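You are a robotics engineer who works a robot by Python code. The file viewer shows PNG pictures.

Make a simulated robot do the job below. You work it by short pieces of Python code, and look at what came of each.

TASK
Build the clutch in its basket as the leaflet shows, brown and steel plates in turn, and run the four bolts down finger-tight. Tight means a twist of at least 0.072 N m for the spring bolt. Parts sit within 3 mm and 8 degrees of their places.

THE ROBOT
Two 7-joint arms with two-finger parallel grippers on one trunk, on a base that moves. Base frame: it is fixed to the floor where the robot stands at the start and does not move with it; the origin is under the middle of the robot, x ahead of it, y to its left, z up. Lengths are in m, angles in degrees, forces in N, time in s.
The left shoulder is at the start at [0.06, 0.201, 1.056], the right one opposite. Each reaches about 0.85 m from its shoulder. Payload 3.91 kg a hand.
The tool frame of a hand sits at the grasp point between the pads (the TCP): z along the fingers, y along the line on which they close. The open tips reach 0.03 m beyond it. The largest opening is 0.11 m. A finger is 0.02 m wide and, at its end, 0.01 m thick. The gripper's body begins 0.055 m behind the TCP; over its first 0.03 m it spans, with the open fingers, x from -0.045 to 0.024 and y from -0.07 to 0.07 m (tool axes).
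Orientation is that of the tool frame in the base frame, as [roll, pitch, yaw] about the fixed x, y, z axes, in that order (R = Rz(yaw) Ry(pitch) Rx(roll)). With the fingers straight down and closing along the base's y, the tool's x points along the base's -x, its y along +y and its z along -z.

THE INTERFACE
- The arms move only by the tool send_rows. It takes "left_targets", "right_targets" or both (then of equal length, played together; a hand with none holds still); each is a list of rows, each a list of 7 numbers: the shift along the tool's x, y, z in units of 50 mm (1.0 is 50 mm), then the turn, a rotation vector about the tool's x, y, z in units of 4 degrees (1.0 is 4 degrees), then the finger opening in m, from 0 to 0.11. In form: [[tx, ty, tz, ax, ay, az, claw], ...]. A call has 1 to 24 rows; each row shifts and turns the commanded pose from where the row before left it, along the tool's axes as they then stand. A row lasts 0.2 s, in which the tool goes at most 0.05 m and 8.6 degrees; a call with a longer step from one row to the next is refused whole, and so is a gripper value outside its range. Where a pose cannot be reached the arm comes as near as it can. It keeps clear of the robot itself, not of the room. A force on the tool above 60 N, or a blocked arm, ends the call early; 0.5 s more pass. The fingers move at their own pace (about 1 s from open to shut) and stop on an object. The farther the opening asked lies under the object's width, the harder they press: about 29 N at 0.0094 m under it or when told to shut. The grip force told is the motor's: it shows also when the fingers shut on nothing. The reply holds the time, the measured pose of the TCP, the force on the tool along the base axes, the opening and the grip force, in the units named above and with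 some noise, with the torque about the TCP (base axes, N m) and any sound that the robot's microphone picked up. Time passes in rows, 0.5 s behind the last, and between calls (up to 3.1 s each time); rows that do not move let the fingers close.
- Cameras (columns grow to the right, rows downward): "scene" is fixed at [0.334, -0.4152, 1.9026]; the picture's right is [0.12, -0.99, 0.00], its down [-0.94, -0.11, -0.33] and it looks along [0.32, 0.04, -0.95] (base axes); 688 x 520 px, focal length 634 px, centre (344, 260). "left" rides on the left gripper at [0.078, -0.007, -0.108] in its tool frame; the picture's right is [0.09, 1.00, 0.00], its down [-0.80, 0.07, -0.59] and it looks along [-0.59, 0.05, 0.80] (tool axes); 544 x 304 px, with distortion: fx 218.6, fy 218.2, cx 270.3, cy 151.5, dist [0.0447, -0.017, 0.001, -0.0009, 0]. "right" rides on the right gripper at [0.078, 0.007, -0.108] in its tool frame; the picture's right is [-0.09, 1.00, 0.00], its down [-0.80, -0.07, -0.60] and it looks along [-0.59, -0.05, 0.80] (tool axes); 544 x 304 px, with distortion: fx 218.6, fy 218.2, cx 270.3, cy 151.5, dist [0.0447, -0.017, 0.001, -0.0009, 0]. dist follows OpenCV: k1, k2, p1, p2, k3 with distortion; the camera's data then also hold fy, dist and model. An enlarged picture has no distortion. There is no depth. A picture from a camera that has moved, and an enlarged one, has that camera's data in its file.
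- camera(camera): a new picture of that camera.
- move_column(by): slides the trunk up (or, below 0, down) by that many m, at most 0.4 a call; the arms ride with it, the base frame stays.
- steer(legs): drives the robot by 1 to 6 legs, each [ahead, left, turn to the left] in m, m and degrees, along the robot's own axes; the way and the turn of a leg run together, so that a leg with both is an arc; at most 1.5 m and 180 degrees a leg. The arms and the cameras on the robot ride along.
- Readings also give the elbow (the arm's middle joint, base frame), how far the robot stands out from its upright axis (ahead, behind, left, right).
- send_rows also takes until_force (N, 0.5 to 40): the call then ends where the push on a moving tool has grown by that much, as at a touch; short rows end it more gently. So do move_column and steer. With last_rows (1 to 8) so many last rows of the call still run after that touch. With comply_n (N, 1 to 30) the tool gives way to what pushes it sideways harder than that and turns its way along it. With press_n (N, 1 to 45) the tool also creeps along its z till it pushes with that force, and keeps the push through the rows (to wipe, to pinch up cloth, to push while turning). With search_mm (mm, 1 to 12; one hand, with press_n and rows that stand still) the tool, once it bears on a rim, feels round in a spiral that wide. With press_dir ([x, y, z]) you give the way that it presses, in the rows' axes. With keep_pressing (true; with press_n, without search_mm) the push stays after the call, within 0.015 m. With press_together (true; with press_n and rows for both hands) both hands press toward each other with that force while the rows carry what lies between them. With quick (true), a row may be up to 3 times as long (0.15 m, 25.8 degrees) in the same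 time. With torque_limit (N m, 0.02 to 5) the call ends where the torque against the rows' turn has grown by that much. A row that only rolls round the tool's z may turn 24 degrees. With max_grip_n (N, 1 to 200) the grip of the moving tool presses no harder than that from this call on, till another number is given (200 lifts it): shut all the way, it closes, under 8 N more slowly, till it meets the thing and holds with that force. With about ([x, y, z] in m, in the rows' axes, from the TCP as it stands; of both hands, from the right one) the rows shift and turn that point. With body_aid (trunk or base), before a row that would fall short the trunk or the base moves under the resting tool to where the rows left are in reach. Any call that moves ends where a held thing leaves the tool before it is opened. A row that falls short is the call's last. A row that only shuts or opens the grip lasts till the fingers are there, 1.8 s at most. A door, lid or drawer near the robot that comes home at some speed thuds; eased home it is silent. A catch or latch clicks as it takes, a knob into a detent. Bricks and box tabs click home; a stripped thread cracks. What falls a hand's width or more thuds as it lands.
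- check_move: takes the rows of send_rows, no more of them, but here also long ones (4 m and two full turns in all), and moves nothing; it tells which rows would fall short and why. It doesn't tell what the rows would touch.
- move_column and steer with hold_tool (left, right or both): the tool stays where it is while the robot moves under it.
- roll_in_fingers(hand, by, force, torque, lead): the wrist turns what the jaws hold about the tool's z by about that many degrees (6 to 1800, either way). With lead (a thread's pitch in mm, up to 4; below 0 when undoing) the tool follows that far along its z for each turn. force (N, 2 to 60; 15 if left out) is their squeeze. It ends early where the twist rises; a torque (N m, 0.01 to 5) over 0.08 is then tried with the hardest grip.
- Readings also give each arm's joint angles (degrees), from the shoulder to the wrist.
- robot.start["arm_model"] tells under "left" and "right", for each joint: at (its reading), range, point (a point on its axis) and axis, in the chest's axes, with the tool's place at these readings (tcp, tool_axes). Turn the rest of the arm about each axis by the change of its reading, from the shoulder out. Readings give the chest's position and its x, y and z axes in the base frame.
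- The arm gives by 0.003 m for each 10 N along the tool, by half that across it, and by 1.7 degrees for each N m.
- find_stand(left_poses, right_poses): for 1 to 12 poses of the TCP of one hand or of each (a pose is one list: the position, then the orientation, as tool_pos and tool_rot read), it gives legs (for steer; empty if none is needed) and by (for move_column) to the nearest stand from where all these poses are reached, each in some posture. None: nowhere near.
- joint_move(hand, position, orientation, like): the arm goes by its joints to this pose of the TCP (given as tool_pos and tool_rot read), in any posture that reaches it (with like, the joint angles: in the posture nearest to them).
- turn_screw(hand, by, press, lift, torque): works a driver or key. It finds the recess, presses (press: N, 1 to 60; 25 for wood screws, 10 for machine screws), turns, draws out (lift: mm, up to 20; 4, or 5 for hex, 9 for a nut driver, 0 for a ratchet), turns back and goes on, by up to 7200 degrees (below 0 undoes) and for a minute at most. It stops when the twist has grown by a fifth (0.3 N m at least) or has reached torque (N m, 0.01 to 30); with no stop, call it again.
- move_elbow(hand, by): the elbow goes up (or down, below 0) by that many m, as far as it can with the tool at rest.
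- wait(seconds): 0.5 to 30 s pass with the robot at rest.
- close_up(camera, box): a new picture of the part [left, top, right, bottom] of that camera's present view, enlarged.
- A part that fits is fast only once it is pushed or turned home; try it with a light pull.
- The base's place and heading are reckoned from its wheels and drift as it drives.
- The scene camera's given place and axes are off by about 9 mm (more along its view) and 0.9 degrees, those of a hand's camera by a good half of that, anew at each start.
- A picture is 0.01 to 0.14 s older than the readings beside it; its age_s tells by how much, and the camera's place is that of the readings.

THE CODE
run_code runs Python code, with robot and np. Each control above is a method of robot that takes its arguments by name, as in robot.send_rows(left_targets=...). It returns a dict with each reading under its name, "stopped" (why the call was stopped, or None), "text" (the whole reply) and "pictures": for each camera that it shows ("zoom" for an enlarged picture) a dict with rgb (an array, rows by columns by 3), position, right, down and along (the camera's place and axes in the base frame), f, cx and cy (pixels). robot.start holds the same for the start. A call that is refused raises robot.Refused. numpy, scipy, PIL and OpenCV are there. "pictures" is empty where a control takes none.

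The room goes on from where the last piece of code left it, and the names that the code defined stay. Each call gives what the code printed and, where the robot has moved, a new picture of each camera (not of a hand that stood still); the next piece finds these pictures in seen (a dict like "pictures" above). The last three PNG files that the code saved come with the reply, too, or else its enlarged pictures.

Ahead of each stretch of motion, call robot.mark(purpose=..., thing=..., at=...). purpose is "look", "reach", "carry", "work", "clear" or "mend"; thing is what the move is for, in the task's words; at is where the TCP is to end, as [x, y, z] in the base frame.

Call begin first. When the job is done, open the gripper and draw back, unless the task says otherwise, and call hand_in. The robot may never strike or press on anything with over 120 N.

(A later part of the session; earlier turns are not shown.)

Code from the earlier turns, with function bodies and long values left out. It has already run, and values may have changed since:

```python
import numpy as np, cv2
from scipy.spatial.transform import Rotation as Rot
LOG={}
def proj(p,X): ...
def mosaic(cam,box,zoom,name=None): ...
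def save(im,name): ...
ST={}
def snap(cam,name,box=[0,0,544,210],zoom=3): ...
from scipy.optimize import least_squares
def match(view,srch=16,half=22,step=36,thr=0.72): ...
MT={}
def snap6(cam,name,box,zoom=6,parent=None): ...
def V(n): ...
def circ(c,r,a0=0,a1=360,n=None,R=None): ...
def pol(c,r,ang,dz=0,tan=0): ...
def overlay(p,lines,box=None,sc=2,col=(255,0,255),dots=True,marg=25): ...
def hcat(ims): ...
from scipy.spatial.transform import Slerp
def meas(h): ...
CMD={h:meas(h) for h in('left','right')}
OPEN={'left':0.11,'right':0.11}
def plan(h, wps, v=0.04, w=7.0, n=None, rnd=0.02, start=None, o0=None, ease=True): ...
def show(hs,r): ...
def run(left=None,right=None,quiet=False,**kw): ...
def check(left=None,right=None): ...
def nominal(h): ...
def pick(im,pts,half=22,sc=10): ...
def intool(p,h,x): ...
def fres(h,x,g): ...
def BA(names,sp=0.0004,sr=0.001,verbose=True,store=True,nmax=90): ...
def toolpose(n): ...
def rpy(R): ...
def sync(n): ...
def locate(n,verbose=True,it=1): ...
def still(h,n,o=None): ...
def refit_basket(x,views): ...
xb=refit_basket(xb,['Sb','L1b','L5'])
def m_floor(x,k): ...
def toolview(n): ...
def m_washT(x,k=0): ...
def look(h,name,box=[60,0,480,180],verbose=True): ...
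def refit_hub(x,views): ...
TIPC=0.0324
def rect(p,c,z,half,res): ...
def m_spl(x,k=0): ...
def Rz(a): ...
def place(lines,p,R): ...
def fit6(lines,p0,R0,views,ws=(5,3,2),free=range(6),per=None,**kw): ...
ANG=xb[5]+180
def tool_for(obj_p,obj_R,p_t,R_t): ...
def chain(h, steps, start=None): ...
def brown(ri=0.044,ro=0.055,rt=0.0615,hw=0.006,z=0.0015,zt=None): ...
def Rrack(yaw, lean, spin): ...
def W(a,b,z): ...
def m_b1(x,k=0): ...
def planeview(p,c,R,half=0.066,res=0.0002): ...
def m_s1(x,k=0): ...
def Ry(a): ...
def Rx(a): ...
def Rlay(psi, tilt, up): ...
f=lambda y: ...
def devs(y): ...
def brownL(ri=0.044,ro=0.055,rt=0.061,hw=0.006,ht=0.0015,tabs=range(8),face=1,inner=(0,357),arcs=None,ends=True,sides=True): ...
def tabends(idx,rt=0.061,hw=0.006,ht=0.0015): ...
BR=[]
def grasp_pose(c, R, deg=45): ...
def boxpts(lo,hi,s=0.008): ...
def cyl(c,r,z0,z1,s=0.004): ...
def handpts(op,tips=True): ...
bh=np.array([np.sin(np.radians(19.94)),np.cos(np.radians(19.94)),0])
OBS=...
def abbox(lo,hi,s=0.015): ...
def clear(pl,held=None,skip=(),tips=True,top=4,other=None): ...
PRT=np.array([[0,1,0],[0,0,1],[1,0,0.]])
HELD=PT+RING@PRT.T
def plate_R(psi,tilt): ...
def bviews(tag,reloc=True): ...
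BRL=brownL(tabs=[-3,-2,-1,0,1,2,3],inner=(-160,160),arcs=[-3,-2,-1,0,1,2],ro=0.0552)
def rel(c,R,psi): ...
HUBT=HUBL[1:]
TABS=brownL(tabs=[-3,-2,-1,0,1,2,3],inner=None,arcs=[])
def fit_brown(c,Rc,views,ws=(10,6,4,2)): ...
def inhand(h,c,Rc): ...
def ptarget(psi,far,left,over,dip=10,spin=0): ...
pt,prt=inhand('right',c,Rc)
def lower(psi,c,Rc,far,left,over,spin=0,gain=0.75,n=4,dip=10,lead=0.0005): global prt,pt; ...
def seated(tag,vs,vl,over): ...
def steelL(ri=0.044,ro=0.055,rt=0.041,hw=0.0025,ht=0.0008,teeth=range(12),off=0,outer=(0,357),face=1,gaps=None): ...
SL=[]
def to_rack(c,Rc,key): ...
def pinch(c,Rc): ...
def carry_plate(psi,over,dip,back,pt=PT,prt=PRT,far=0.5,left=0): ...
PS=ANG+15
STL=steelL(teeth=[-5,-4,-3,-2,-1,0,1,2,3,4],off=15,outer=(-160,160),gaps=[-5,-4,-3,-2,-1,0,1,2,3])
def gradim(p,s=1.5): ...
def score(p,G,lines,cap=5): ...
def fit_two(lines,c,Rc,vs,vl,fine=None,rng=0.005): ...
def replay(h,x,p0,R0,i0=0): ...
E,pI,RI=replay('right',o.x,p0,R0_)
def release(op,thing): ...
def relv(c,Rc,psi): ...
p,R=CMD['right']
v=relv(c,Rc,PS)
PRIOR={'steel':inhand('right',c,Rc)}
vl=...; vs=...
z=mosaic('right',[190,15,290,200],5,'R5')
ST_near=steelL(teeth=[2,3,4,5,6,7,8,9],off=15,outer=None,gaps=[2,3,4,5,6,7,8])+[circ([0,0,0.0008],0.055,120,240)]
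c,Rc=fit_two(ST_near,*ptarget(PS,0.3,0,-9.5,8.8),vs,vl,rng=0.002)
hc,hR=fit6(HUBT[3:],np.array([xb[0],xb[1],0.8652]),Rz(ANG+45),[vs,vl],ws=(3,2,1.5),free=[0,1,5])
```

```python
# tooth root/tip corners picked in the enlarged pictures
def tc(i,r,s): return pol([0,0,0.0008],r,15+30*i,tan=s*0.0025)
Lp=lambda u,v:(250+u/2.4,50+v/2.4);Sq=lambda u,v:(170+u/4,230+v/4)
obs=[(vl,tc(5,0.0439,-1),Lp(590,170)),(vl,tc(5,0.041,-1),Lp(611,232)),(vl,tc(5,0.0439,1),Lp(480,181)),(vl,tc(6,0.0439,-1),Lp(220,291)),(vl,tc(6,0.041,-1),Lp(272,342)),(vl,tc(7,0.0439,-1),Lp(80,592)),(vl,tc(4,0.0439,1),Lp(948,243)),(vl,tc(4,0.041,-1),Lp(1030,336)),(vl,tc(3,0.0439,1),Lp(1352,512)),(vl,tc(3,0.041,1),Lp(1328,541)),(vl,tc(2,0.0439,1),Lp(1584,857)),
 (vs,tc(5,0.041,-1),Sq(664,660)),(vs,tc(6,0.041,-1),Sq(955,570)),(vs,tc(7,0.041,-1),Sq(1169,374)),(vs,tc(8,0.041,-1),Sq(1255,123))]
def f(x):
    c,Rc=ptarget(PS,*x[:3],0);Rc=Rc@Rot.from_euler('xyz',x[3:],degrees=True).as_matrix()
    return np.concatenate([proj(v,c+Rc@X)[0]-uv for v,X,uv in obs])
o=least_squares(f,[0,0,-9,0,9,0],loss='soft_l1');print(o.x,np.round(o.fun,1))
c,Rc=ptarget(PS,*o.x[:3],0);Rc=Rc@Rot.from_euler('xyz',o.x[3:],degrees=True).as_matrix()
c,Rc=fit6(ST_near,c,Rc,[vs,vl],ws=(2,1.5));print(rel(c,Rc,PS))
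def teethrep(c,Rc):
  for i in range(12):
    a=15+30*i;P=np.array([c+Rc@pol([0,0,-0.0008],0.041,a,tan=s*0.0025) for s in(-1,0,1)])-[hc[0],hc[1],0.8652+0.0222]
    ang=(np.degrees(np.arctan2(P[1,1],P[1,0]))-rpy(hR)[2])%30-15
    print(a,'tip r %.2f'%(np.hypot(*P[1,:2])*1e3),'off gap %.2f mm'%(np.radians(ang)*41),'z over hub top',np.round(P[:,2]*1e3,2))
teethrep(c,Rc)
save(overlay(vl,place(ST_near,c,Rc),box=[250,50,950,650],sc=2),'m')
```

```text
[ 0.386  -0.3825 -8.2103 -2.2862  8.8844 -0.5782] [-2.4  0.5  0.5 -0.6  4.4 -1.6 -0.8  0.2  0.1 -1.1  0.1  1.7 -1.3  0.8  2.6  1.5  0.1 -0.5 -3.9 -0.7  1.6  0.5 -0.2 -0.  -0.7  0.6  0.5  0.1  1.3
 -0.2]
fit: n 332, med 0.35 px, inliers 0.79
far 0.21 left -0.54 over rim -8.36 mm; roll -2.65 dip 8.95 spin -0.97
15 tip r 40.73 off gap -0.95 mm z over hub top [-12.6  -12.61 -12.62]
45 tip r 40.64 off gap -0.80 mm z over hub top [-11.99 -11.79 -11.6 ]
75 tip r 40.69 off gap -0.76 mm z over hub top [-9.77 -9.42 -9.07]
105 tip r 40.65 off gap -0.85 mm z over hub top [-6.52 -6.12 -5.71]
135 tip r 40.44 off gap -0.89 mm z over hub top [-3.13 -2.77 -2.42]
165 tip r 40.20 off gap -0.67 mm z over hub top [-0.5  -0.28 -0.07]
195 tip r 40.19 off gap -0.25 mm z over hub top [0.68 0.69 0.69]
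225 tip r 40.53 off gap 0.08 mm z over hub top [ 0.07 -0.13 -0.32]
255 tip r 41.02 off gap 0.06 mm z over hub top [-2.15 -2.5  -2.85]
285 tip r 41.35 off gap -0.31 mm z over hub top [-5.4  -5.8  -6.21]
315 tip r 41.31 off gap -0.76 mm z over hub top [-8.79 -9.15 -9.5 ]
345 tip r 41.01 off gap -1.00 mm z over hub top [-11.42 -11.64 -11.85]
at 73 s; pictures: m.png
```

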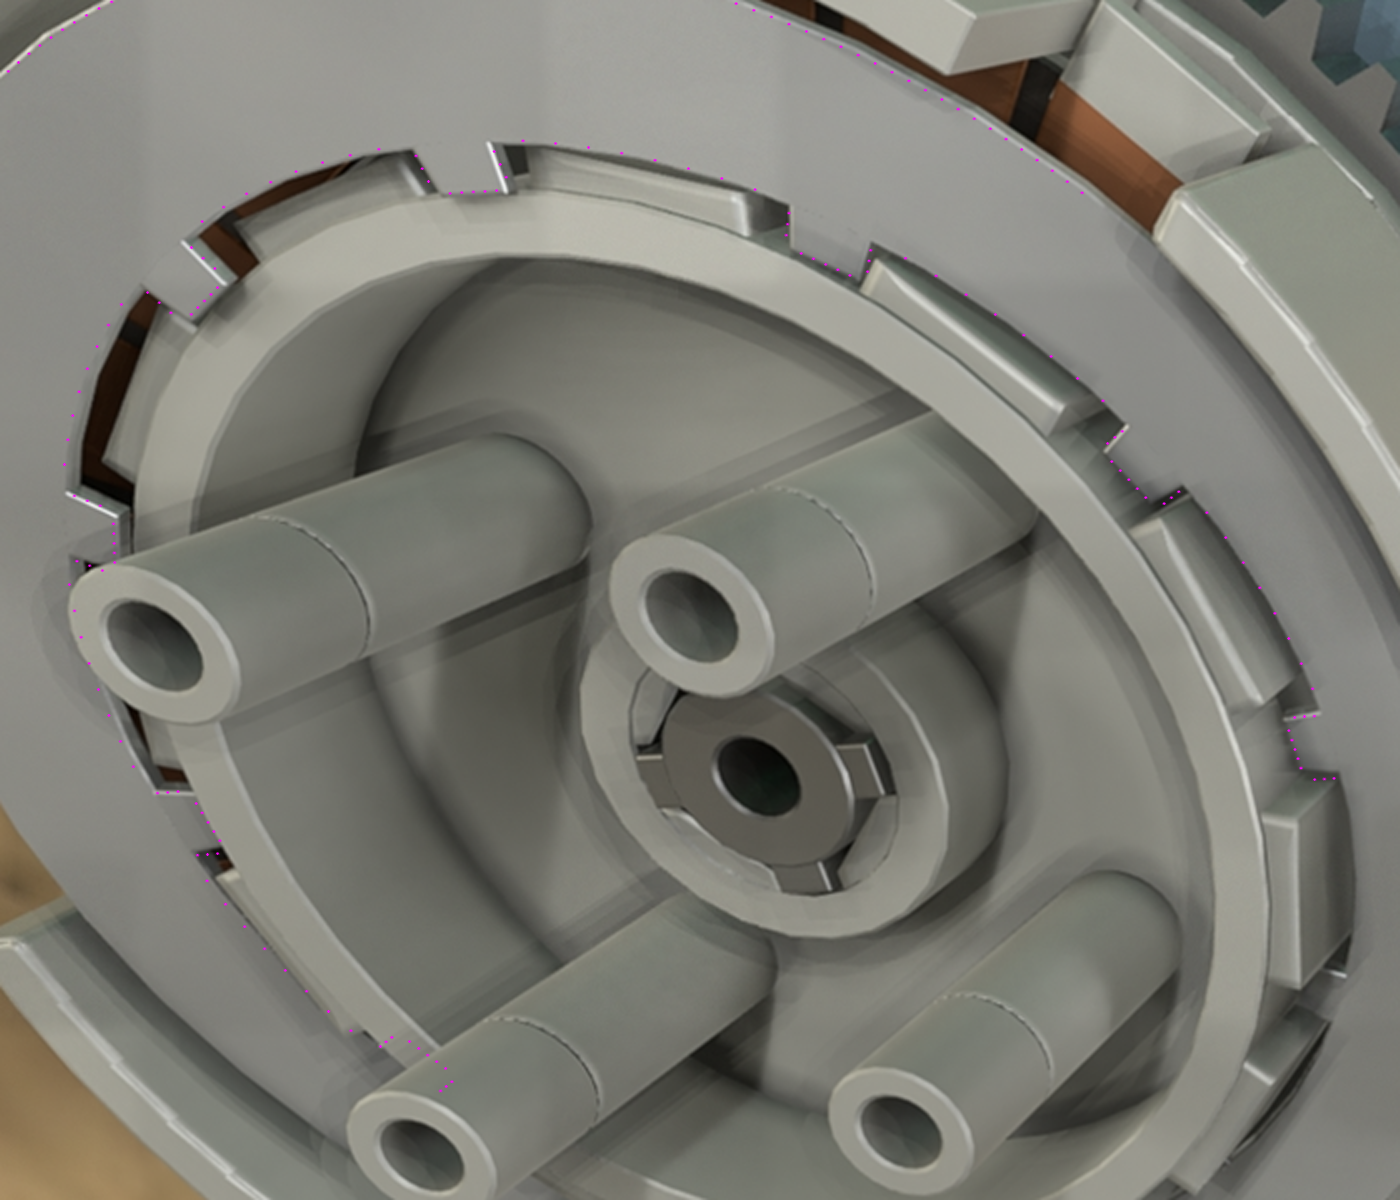

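```python
p,R=CMD['right'];OFF=R@np.array([0.0010,-0.0013,0.0010])   # true hand minus commanded, from the plate measurements
Rm=Rlay(PS,25,1);tipc=np.array([0,-(0.003+0.009),TIPC-0.001])
cp=c+Rc@np.array([-0.0495,0,0.0008]);tp=cp-Rm@tipc-OFF
robot.mark(purpose='mend',thing='steel plate',at=list(tp))
pl=plan('right',[(tp+[0,0,0.008]-0.004*Rz(PS)[:,0],Rm,None),(tp+[0,0,0.002],Rm,None)],v=0.015,w=5)
clear(pl,top=3,other='left')
r=run(right=pl,quiet=True)
q=CMD['right'][0];d=-0.003*Rz(PS)[:,0];pre=CMD['right']
r=run(right=still('right',3)+chain('right',[(q+d,Rm,None,5)]),press_n=3,press_dir=[float(x) for x in Rm.T@[0,0,-1.]])
CMD['right']=(meas('right')[0],Rm)
vs,vl=bviews('b5')
save(hcat([cv2.resize(vs['rgb'],None,fx=1.3,fy=1.3),cv2.resize(vl['rgb'],None,fx=0.85,fy=0.85)]),'m')
z=mosaic('right',[190,15,290,200],5,'R5');save(np.rot90(z['rgb'],1).copy(),'m2')
```

```text
clearance: [(('hand', 'basket'), 3, 5), (('hand', 'posts'), 12, 5), (('hand', 'bench'), 42, 0)]
t 76.0 stopped: None {"right joints allow a turn about the tool's z of": [230.0, -290.0]}
  right pos [0.6738, -0.1641, 0.915] rot [114.6, 0.1, 117.6] F [3.3, 2.0, 1.3] T [0.03, -0.12, -0.02] open 0.0051 grip 0.1 
    q [-1.5, 53.4, 21.6, 124.3, -9.1, -43.1, 51.6] elbow [0.4443, -0.4326, 1.248] err [0. 0. 0.] chest z 1.0556
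at 76 s; pictures: scene, right, m.png, m2.png
```

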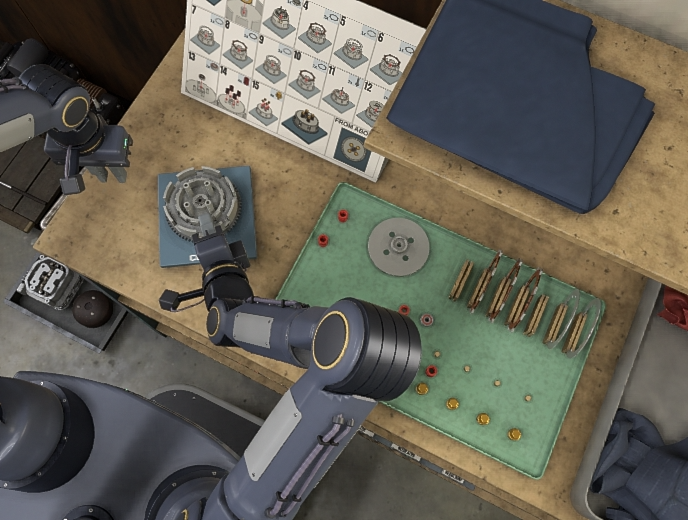

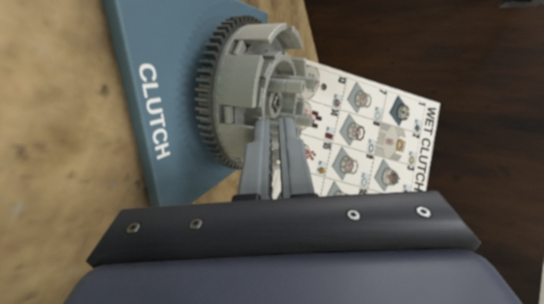

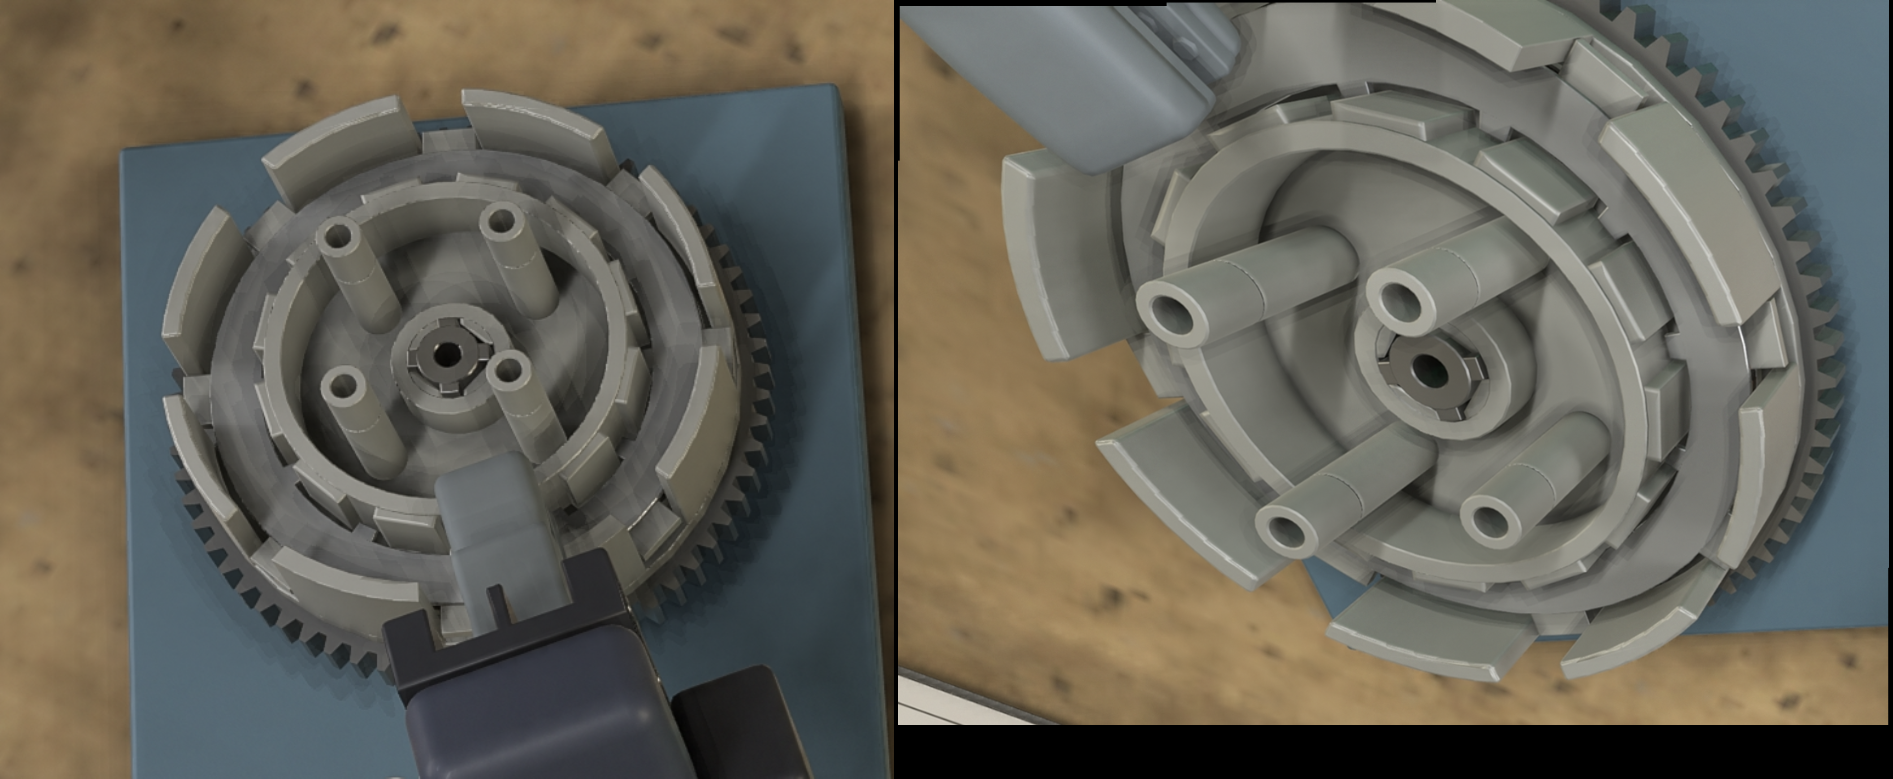

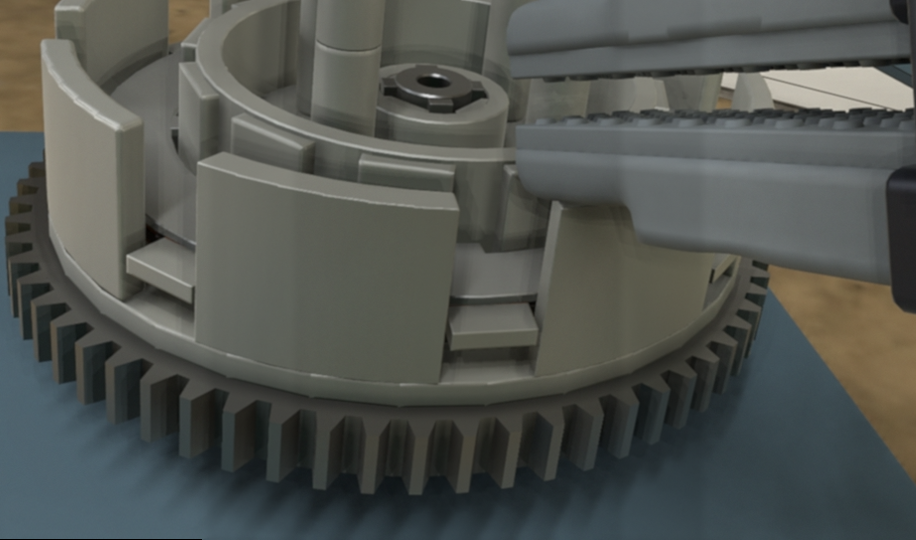

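```python
def cls(rgb):
    f=cv2.GaussianBlur(rgb.astype(np.float32),(0,0),1.5);R_,G,B_=f[...,0],f[...,1],f[...,2];s=R_+G+B_+1
    green=((G-R_)/s>0.045)&((G-B_)/s>0.03)&(s>90)
    wood=((R_-B_)/s>0.10)&((R_-G)/s>0.025)&((R_-G)/s<0.13)&(s>70)&((R_-B_)/s<0.30)
    return {'tray':green,'bench':wood}
OFFR=np.array([-0.0013,-0.0004,-0.002])
def to_rack(c,Rc,key,lift=0.0):
    g,Rg=grasp_pose(c,Rc);g=g-OFFR;p,R=CMD['right'];mid=Slerp([0,1],Rot.from_matrix([R,Rg]));pre=g-Rg[:,2]*0.065
    w=[(p+[0,0,lift]-R[:,2]*0.008,R,None)] if lift else []
    pl=plan('right',w+[(p+(pre-p)*0.14+[0,0,0.025+lift],mid(0.1).as_matrix(),0.014),(pre+0.045*bh+[0,0,0.01],Rg,None),(pre+Rg[:,2]*0.02,None,None),(g-Rg[:,2]*0.022,None,None)],v=0.042,w=7.8,rnd=0.025 if not lift else 0.015)
    clear(pl,skip=(key,),top=5,other='left');return pl,g
def rack_look(name):
    snap('right',name,[0,0,544,150]);MT[name]=match(V(name),srch=8,step=22,half=16,thr=0.75);p,R=locate(name)
    off=p-CMD['right'][0];print('true - cmd',off*1e3,np.degrees(Rot.from_matrix(R@CMD['right'][1].T).as_rotvec()));return off
pl,g=to_rack(*BR[1],'plate1',lift=0.02);check(right=pl)
robot.mark(purpose='reach',thing='brown plate',at=list(g))
r=run(right=pl)
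off=rack_look('R7');save(LOG['R7'],'m')
mosaic('scene',[148,155,252,255],6,'Sb6');look('left','LPb6',box=[0,0,480,150],verbose=False);snap6('left','Lb6',[25,0,225,145],parent='LPb6')
def steel_seat(vs,vl,over):
    per=[[circ([0,0,0.0008],0.055,-60,60)]+steelL(teeth=[5,6,7,8],off=15,outer=None),steelL(teeth=[2,3,4],off=15,outer=None)+[circ([0,0,0.0008],0.055,170,260)]]
    c,Rc=fit6(None,*ptarget(PS,-0.3,-0.3,over,0),[vs,vl],ws=(7,4,2),per=per);print('steel',rel(c,Rc,PS))
    return hcat([overlay(v,place(per[k],c,Rc),sc=s) for k,(v,s) in enumerate(((vs,1.5),(vl,1)))])
save(steel_seat(V('Sb6'),V('Lb6'),-18.0),'m2')
```

```text
clearance: [(('hand', 'basket'), 12, 0), (('hand', 'plate2'), 18, 14), (('hand', 'posts'), 20, 0), (('hand', 'plate3'), 53, 14)]
right 15 rows: every row is in reach
t 79.5 stopped: None {"right joints allow a turn about the tool's z of": [290.0, -230.0]}
  right pos [0.58, -0.608, 0.9533] rot [-179.6, 44.8, 160.3] F [-1.1, -0.4, -0.6] T [0.04, 0.05, 0.0] open 0.0137 grip 0.1 
    q [33.8, 21.2, 8.8, 112.3, -50.0, -2.8, 16.3] elbow [0.2472, -0.4798, 1.3258] err [-3.7 -2.2 -0.3] chest z 1.0563
R7 n 60 dev [-2.42 -0.36 -0.76  0.43 -0.55  1.34] sd [0.08 0.12 0.09 0.21 0.28 0.37] tool [ 578.16 -608.03  950.92] [-179.54   44.9   160.35]
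true - cmd [-5.5687 -2.1987 -2.7301] [ 0.0402  0.1112 -0.146 ]
fit: n 310, med 0.32 px, inliers 0.82
steel far -0.39 left -0.16 over rim -17.76 mm; roll 0.23 dip 0.55 spin -1.06
at 79 s; pictures: scene, right, m.png, m2.png
```

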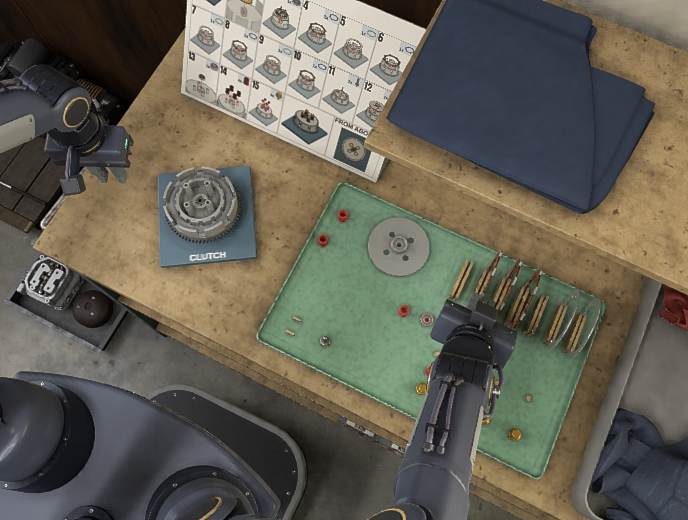

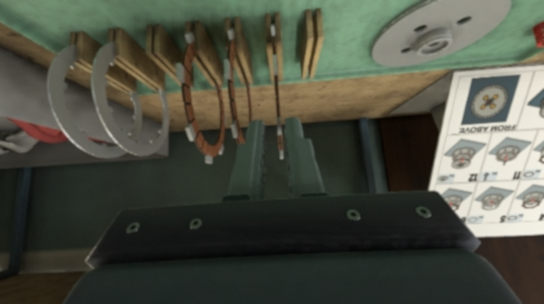

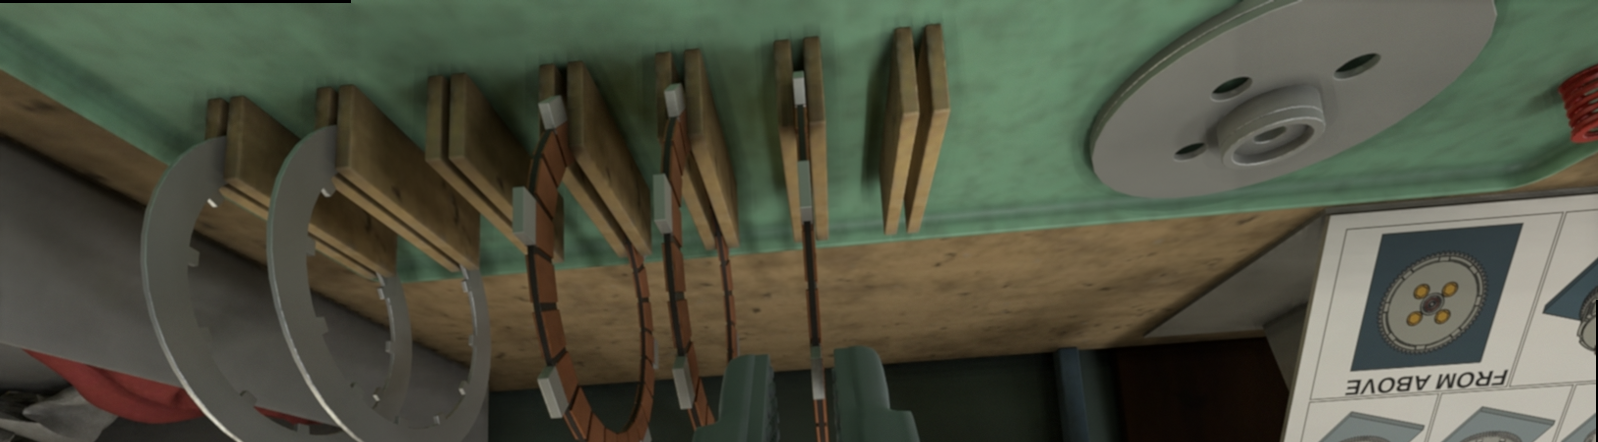

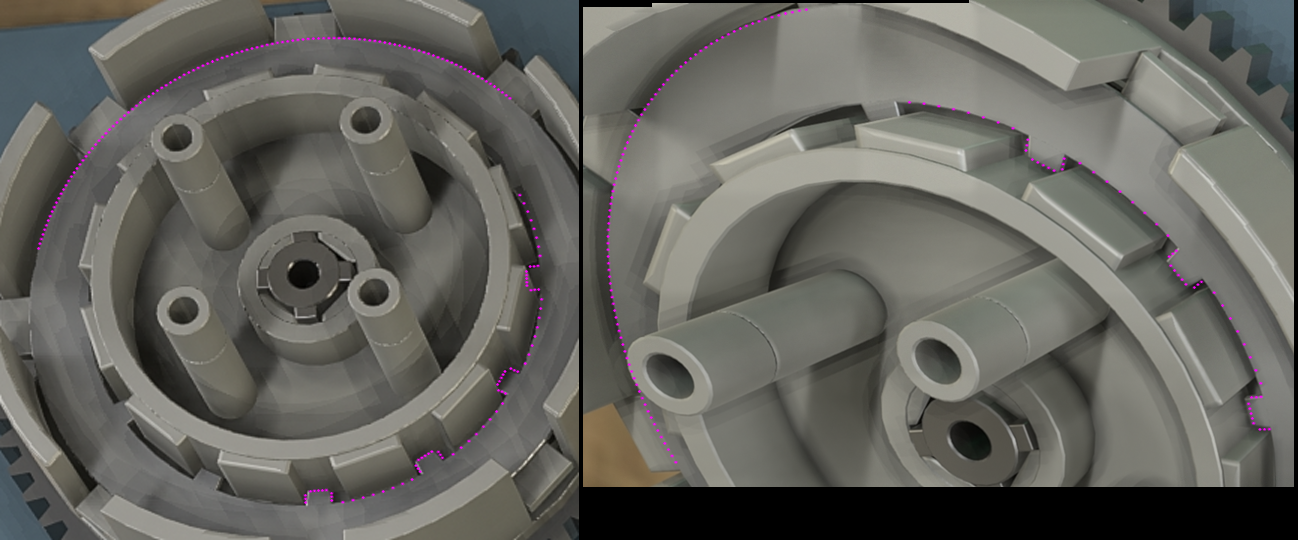

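```python
def rebase(h,off): CMD[h]=(CMD[h][0]+off,CMD[h][1])
def fetch(c,Rc,key,psi,over,dip,back,thing,tag,held):
    r=pinch(c,Rc);OBS.pop(key)
    assert ST['right_opening']>0.0002 and ST['right_grasp_force']>20
    off=rack_look('R'+tag);p,R=toolpose('R'+tag)
    pt_=R.T@(c-p);pt_[1]=0
    Rp_=Rc@Rz(135)            # plate frame with x along the fingers
    sp=np.degrees(np.arctan2((R.T@Rp_[:,0])[0],(R.T@Rp_[:,0])[2]));prt_=PRT@Rz(sp);print('in hand',pt_*1e3,'spin',sp)
    rebase('right',off*0.6)
    pl=carry_plate(psi,over,dip,back,pt_,prt_);clear(pl,held,top=6,other='left');check(right=pl)
    robot.mark(purpose='carry',thing=thing,at=list(pl[-1][0]-[0,0,0.012]))
    run(right=pl);return pt_,prt_
rebase('right',off)
pt,prt=fetch(*BR[1],'plate1',ANG,17,10,False,'brown plate','8',HELD)
vs,vl=bviews('c1');p,R=CMD['right'];c,Rc=fit_two(BRL,p+R@pt,R@prt,vs,vl,fine=TABS);print(rel(c,Rc,ANG))
save(hcat([overlay(vs,place(TABS,c,Rc),sc=1.7),overlay(vl,place(TABS,c,Rc),sc=0.9)]),'m')
```

```text
t 81.1 stopped: None {'left_mean force': [-0.09, -0.14, -0.13], 'right_mean force': [-0.17, 0.4, -0.11], "right joints allow a turn about the tool's z of": [350.0, -230.0]}
  right pos [0.5992, -0.6109, 0.9375] rot [-179.7, 44.8, 160.3] F [-0.5, 0.7, -0.2] T [0.03, 0.02, 0.03] open 0.0019 grip 29.2 
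    q [27.4, 25.3, 2.3, 109.3, -47.3, -4.5, 15.4] elbow [0.2735, -0.4836, 1.3208] err [2.2 0.7 1.4] chest z 1.0563
R8 n 62 dev [-2.51 -0.66 -0.   -1.6  -0.72  0.91] sd [0.07 0.09 0.07 0.18 0.26 0.32] tool [ 597.13 -611.42  935.44] [-179.64   44.76  160.26]
true - cmd [ 0.0899  0.1697 -0.6593] [ 0.1574  0.2221 -0.1585]
in hand [-0.7958  0.     75.913 ] spin -0.26317371244129656
clearance: [(('held', 'rack1'), 1, 0), (('held', 'basket'), 5, 17), (('held', 'posts'), 13, 17), (('held', 'bench'), 14, 0), (('hand', 'basket'), 15, 17), (('hand', 'posts'), 21, 17)]
right 18 rows: every row is in reach
t 85.1 stopped: None {"right joints allow a turn about the tool's z of": [200.0, -220.0]}
  right pos [0.6671, -0.1446, 0.9221] rot [100.0, 0.2, 103.0] F [-0.4, 0.1, -0.2] T [0.02, 0.0, -0.01] open 0.0019 grip 29.3 
    q [-12.1, 65.0, 19.1, 126.6, -0.5, -79.2, 53.3] elbow [0.494, -0.3717, 1.2107] err [3.2 1.3 1.3] chest z 1.0551
fit: n 241, med 0.31 px, inliers 0.88
far 0.84 left 2.72 over rim 16.65 mm; roll -0.25 dip 10.03 spin 0.30
at 85 s; pictures: scene, right, m.png
```

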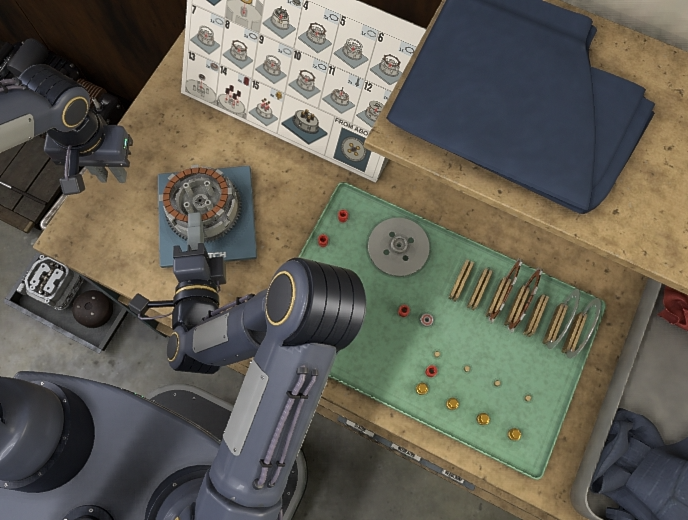

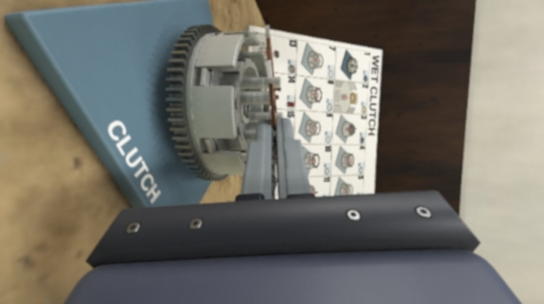

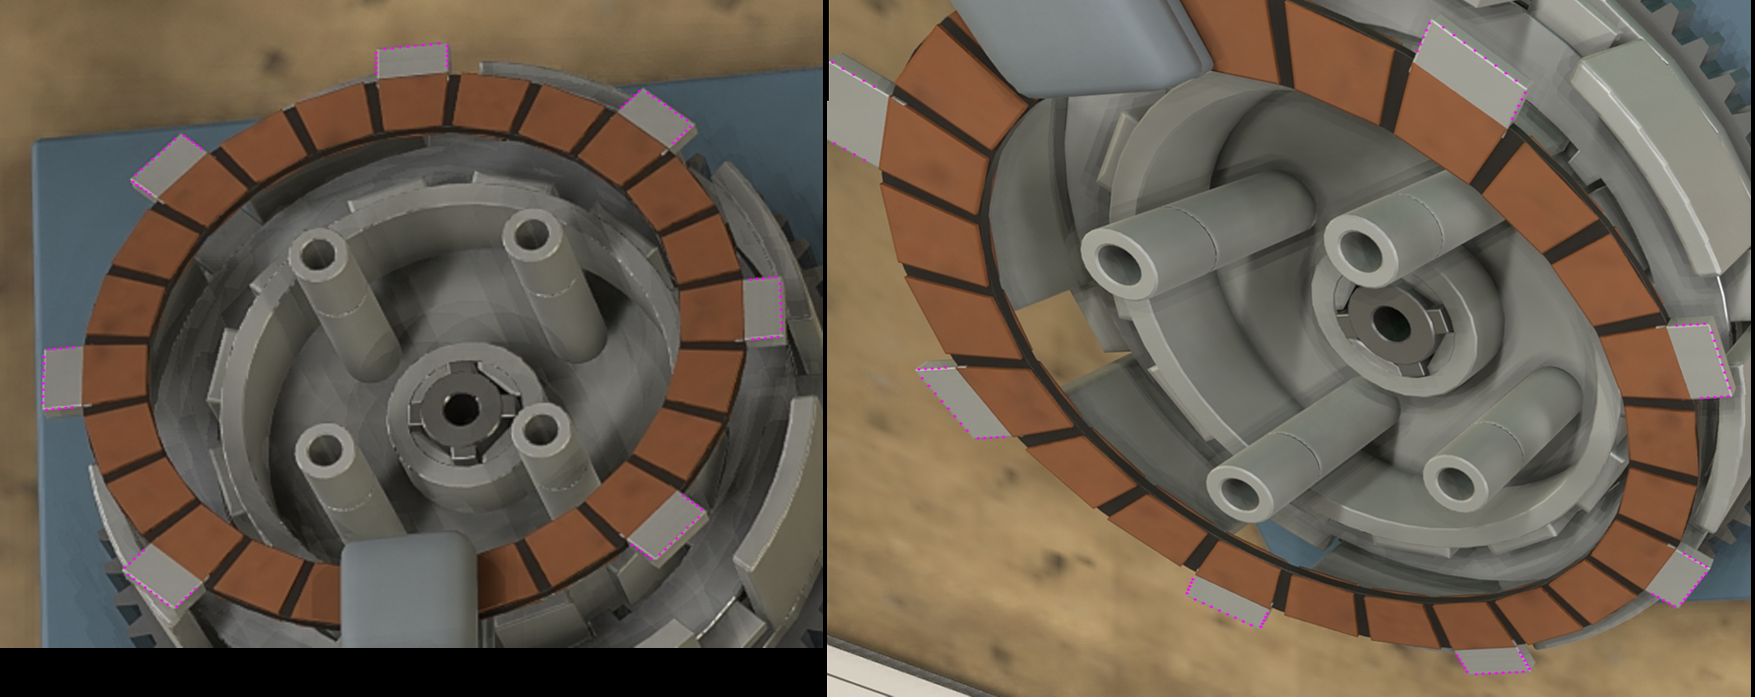

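```python
def measure(kind,tag,rng=0.002):
    global vs,vl,c,Rc
    vs,vl=bviews(tag);p,R=CMD['right']
    if kind=='brown': c,Rc=fit_two(BRL,p+R@pt,R@prt,vs,vl,fine=TABS,rng=rng);psi=ANG;L=TABS
    else: c,Rc=fit_two(STL,p+R@pt,R@prt,vs,vl,rng=rng);psi=PS;L=STL
    print(rel(c,Rc,psi));save(hcat([overlay(vs,place(L,c,Rc),sc=1.6),overlay(vl,place(L,c,Rc),sc=0.85)]),'m');return relv(c,Rc,psi)
r=lower(ANG,c,Rc,0.4,0,13.3,gain=0.85,n=1,lead=0.0015)
v=measure('brown','c2')
if abs(v[1])<1.0 and abs(v[0]-0.4)<1.0:
    r=lower(ANG,c,Rc,0.4,0,4.8,gain=0.7);v=measure('brown','c3')
```

```text
t 85.9 stopped: None {"right joints allow a turn about the tool's z of": [200.0, -220.0]}
  right pos [0.6675, -0.1462, 0.92] rot [100.0, -0.3, 102.5] F [0.0, 0.5, 0.2] T [0.0, 0.0, 0.0] open 0.0019 grip 28.9 
    q [-11.8, 65.6, 19.1, 126.4, -0.6, -79.7, 53.7] elbow [0.4971, -0.3732, 1.2076] err [3.6 1.8 2.6] chest z 1.0551
fit: n 238, med 0.38 px, inliers 0.82
far 0.25 left 0.68 over rim 13.59 mm; roll 0.31 dip 10.20 spin -0.12
t 87.2 stopped: None {"right joints allow a turn about the tool's z of": [190.0, -210.0]}
  right pos [0.6664, -0.1473, 0.9102] rot [99.7, 0.2, 102.6] F [0.0, 0.5, -0.8] T [0.01, 0.05, 0.02] open 0.0019 grip 29.0 
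    q [-11.7, 67.5, 18.1, 125.7, -2.0, -81.2, 53.6] elbow [0.5034, -0.3688, 1.2] err [2.3 1.2 1.9] chest z 1.0551
fit: n 246, med 0.32 px, inliers 0.89
far 0.54 left -0.02 over rim 4.29 mm; roll -0.26 dip 9.77 spin -0.20
at 87 s; pictures: scene, right, m.png
```

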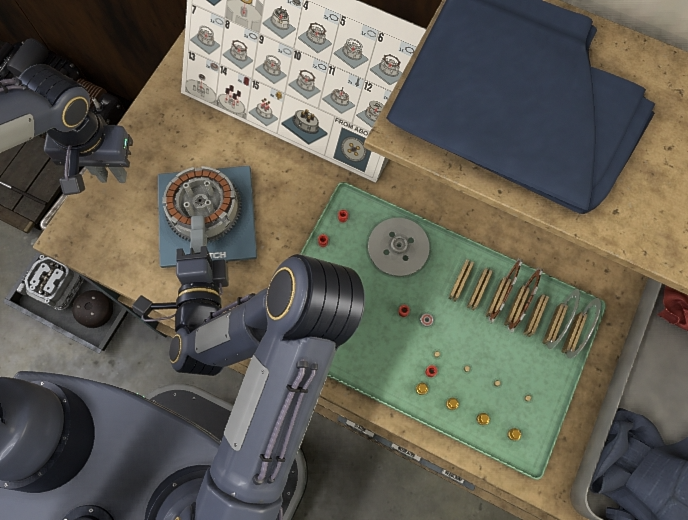

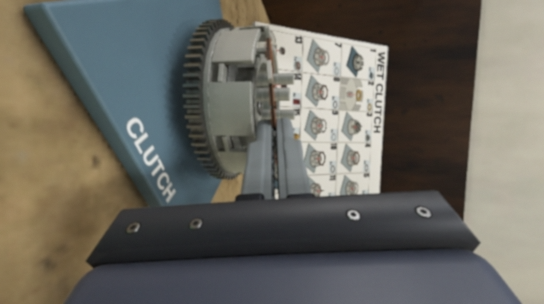

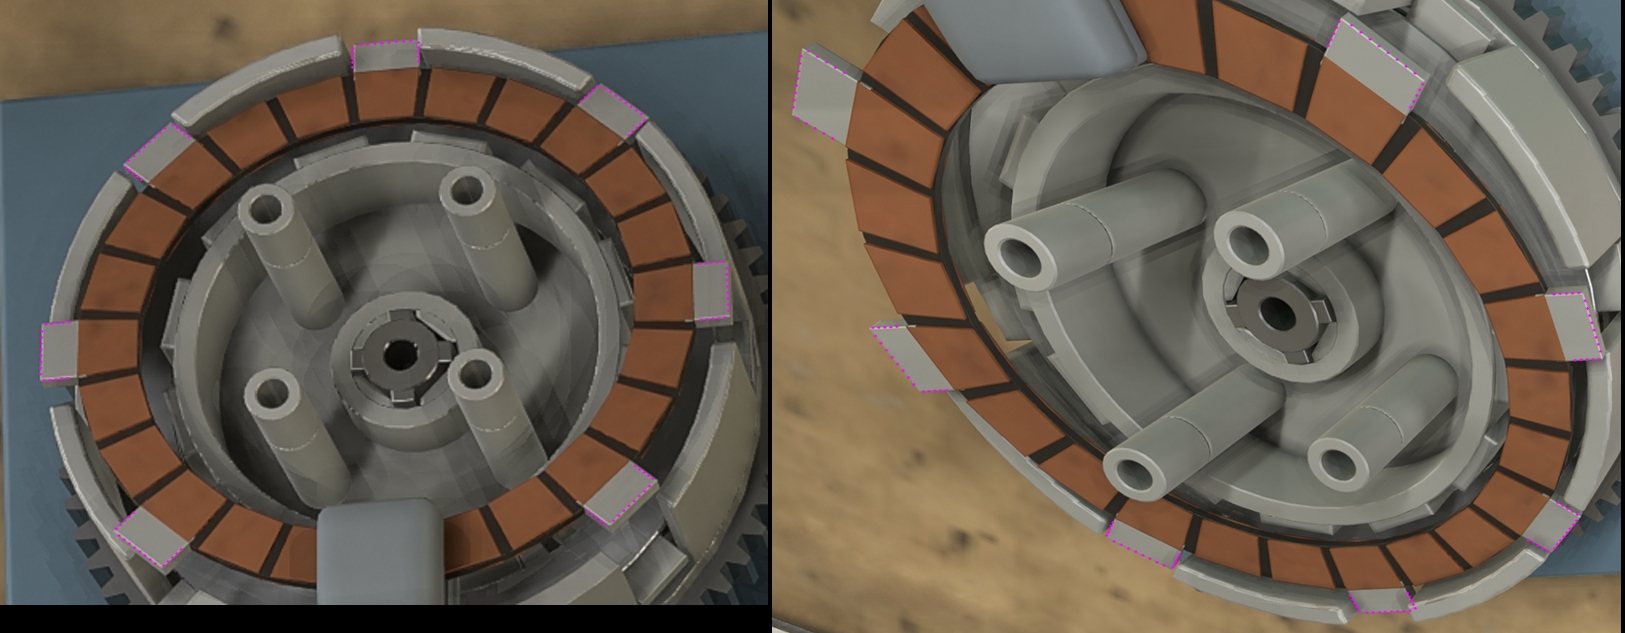

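```python
r=release(0.006,'brown plate');vs,vl=bviews('c4')
save(seated('B2',vs,vl,-15.6),'m')
z=mosaic('right',[190,15,290,200],5,'R5');save(np.rot90(z['rgb'],1).copy(),'m2')
```

```text
t 89.7 stopped: None {"right joints allow a turn about the tool's z of": [200.0, -210.0]}
  right pos [0.6389, -0.1541, 0.9141] rot [99.8, 0.2, 102.6] F [0.2, -0.2, -0.3] T [0.01, -0.02, 0.04] open 0.0059 grip 0.1 
    q [-11.2, 66.8, 18.1, 131.3, -2.2, -85.9, 53.4] elbow [0.4965, -0.372, 1.2006] err [3.6 0.9 0.7] chest z 1.0551
fit: n 284, med 0.44 px, inliers 0.75
B2 far -0.56 left 0.22 over rim -15.52 mm; roll -0.09 dip -0.41 spin -0.69
at 90 s; pictures: scene, right, m.png, m2.png
```

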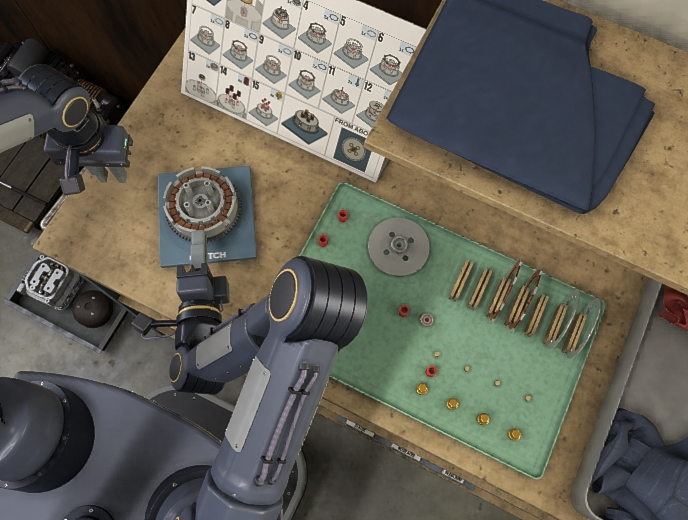

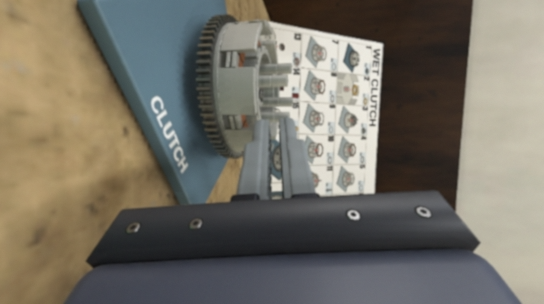

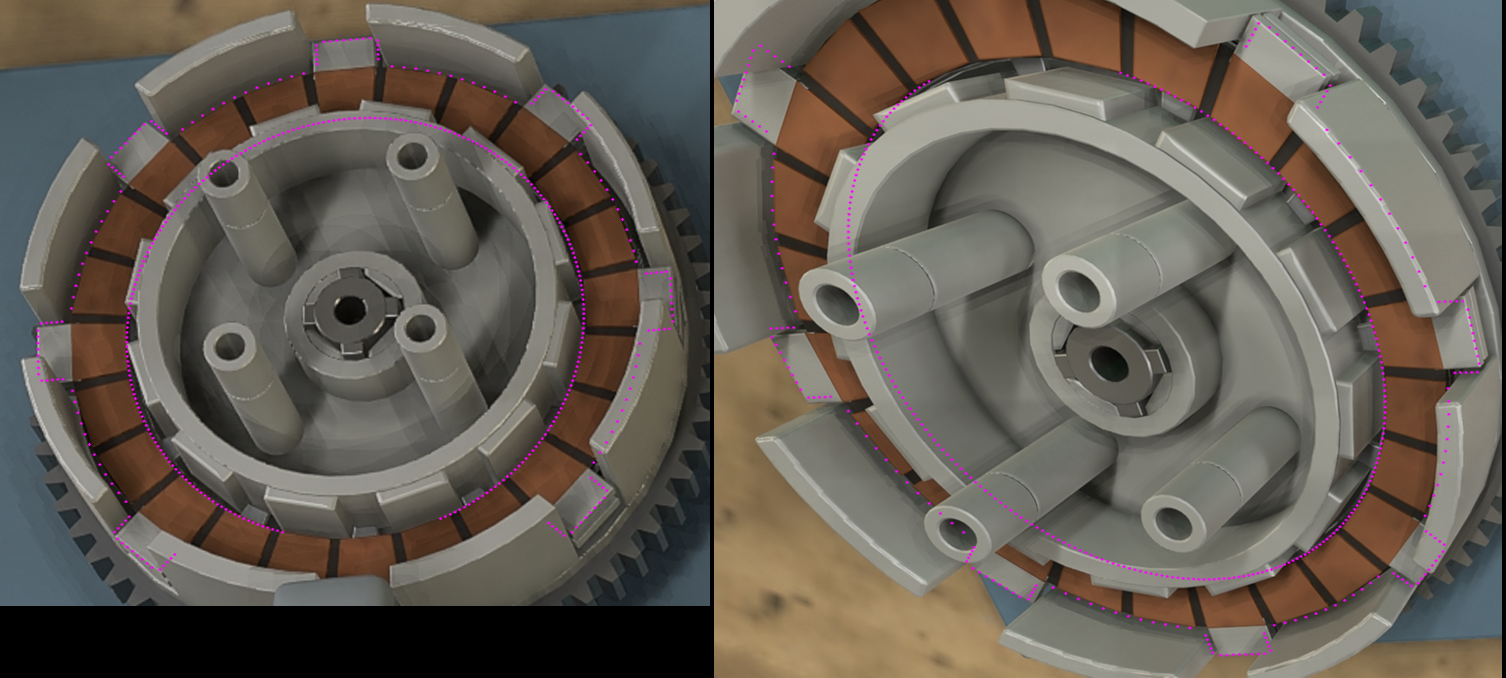

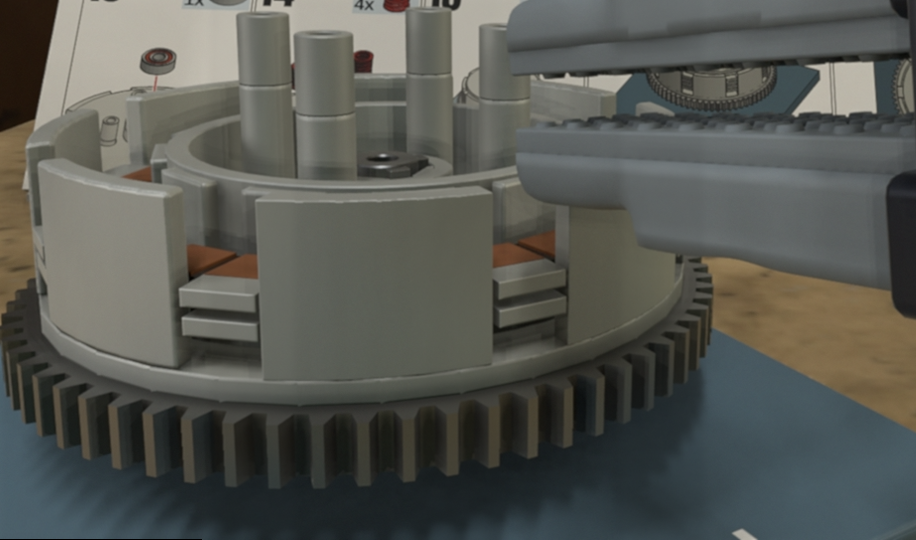

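```python
OFFR=np.zeros(3)
pl,g=to_rack(*SL[1],'plate5');check(right=pl)
robot.mark(purpose='reach',thing='steel plate',at=list(g))
r=run(right=pl)
off=rack_look('R9');p,R=toolpose('R9');print('plate in tool',R.T@(SL[1][0]-p)*1e3)
save(overlay(V('R9'),sum([place(tabends([-2,-1,0]),*b) for b in BR[2:]],[])+place(steelL(teeth=[]),*SL[2]),box=[300,0,1500,440],sc=1.3),'m')
```

```text
clearance: [(('hand', 'plate6'), 20, 16), (('hand', 'basket'), 21, 0), (('hand', 'bench'), 39, 0), (('hand', 'tub'), 42, 16), (('hand', 'plate3'), 49, 14)]
right 17 rows: every row is in reach
t 94.1 stopped: None {"right joints allow a turn about the tool's z of": [100.0, -280.0]}
  right pos [0.5372, -0.7373, 0.9475] rot [179.7, 44.7, 160.2] F [-0.9, 0.4, 0.6] T [0.01, -0.02, 0.04] open 0.0137 grip 0.0 
    q [32.8, 27.7, -13.1, 92.7, -118.6, -25.8, 81.6] elbow [0.2735, -0.4979, 1.3088] err [2.3 0.5 1.6] chest z 1.0563
Traceback (most recent call last):
  File "code76", line 6, in <module>
    off=rack_look('R9');p,R=toolpose('R9');print('plate in tool',R.T@(SL[1][0]-p)*1e3)
  File "code72", line 14, in rack_look
    snap('right',name,[0,0,544,150]);MT[name]=match(V(name),srch=8,step=22,half=16,thr=0.75);p,R=locate(name)
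                                                                                                 ~~~~~~^^^^^^
  File "code30", line 13, in locate
    M=MT[n];zz=np.array([ZP['tray'],ZP['bench']])[M[:,4].astype(int)];X=onz_v(cal(S0),M[:,:2],zz)
                                                  ~^^^^^
IndexError: too many indices for array: array is 1-dimensional, but 2 were indexed
at 94 s; pictures: scene, right, 882_zoom.png, 883_zoom.png, 884_zoom.png
```

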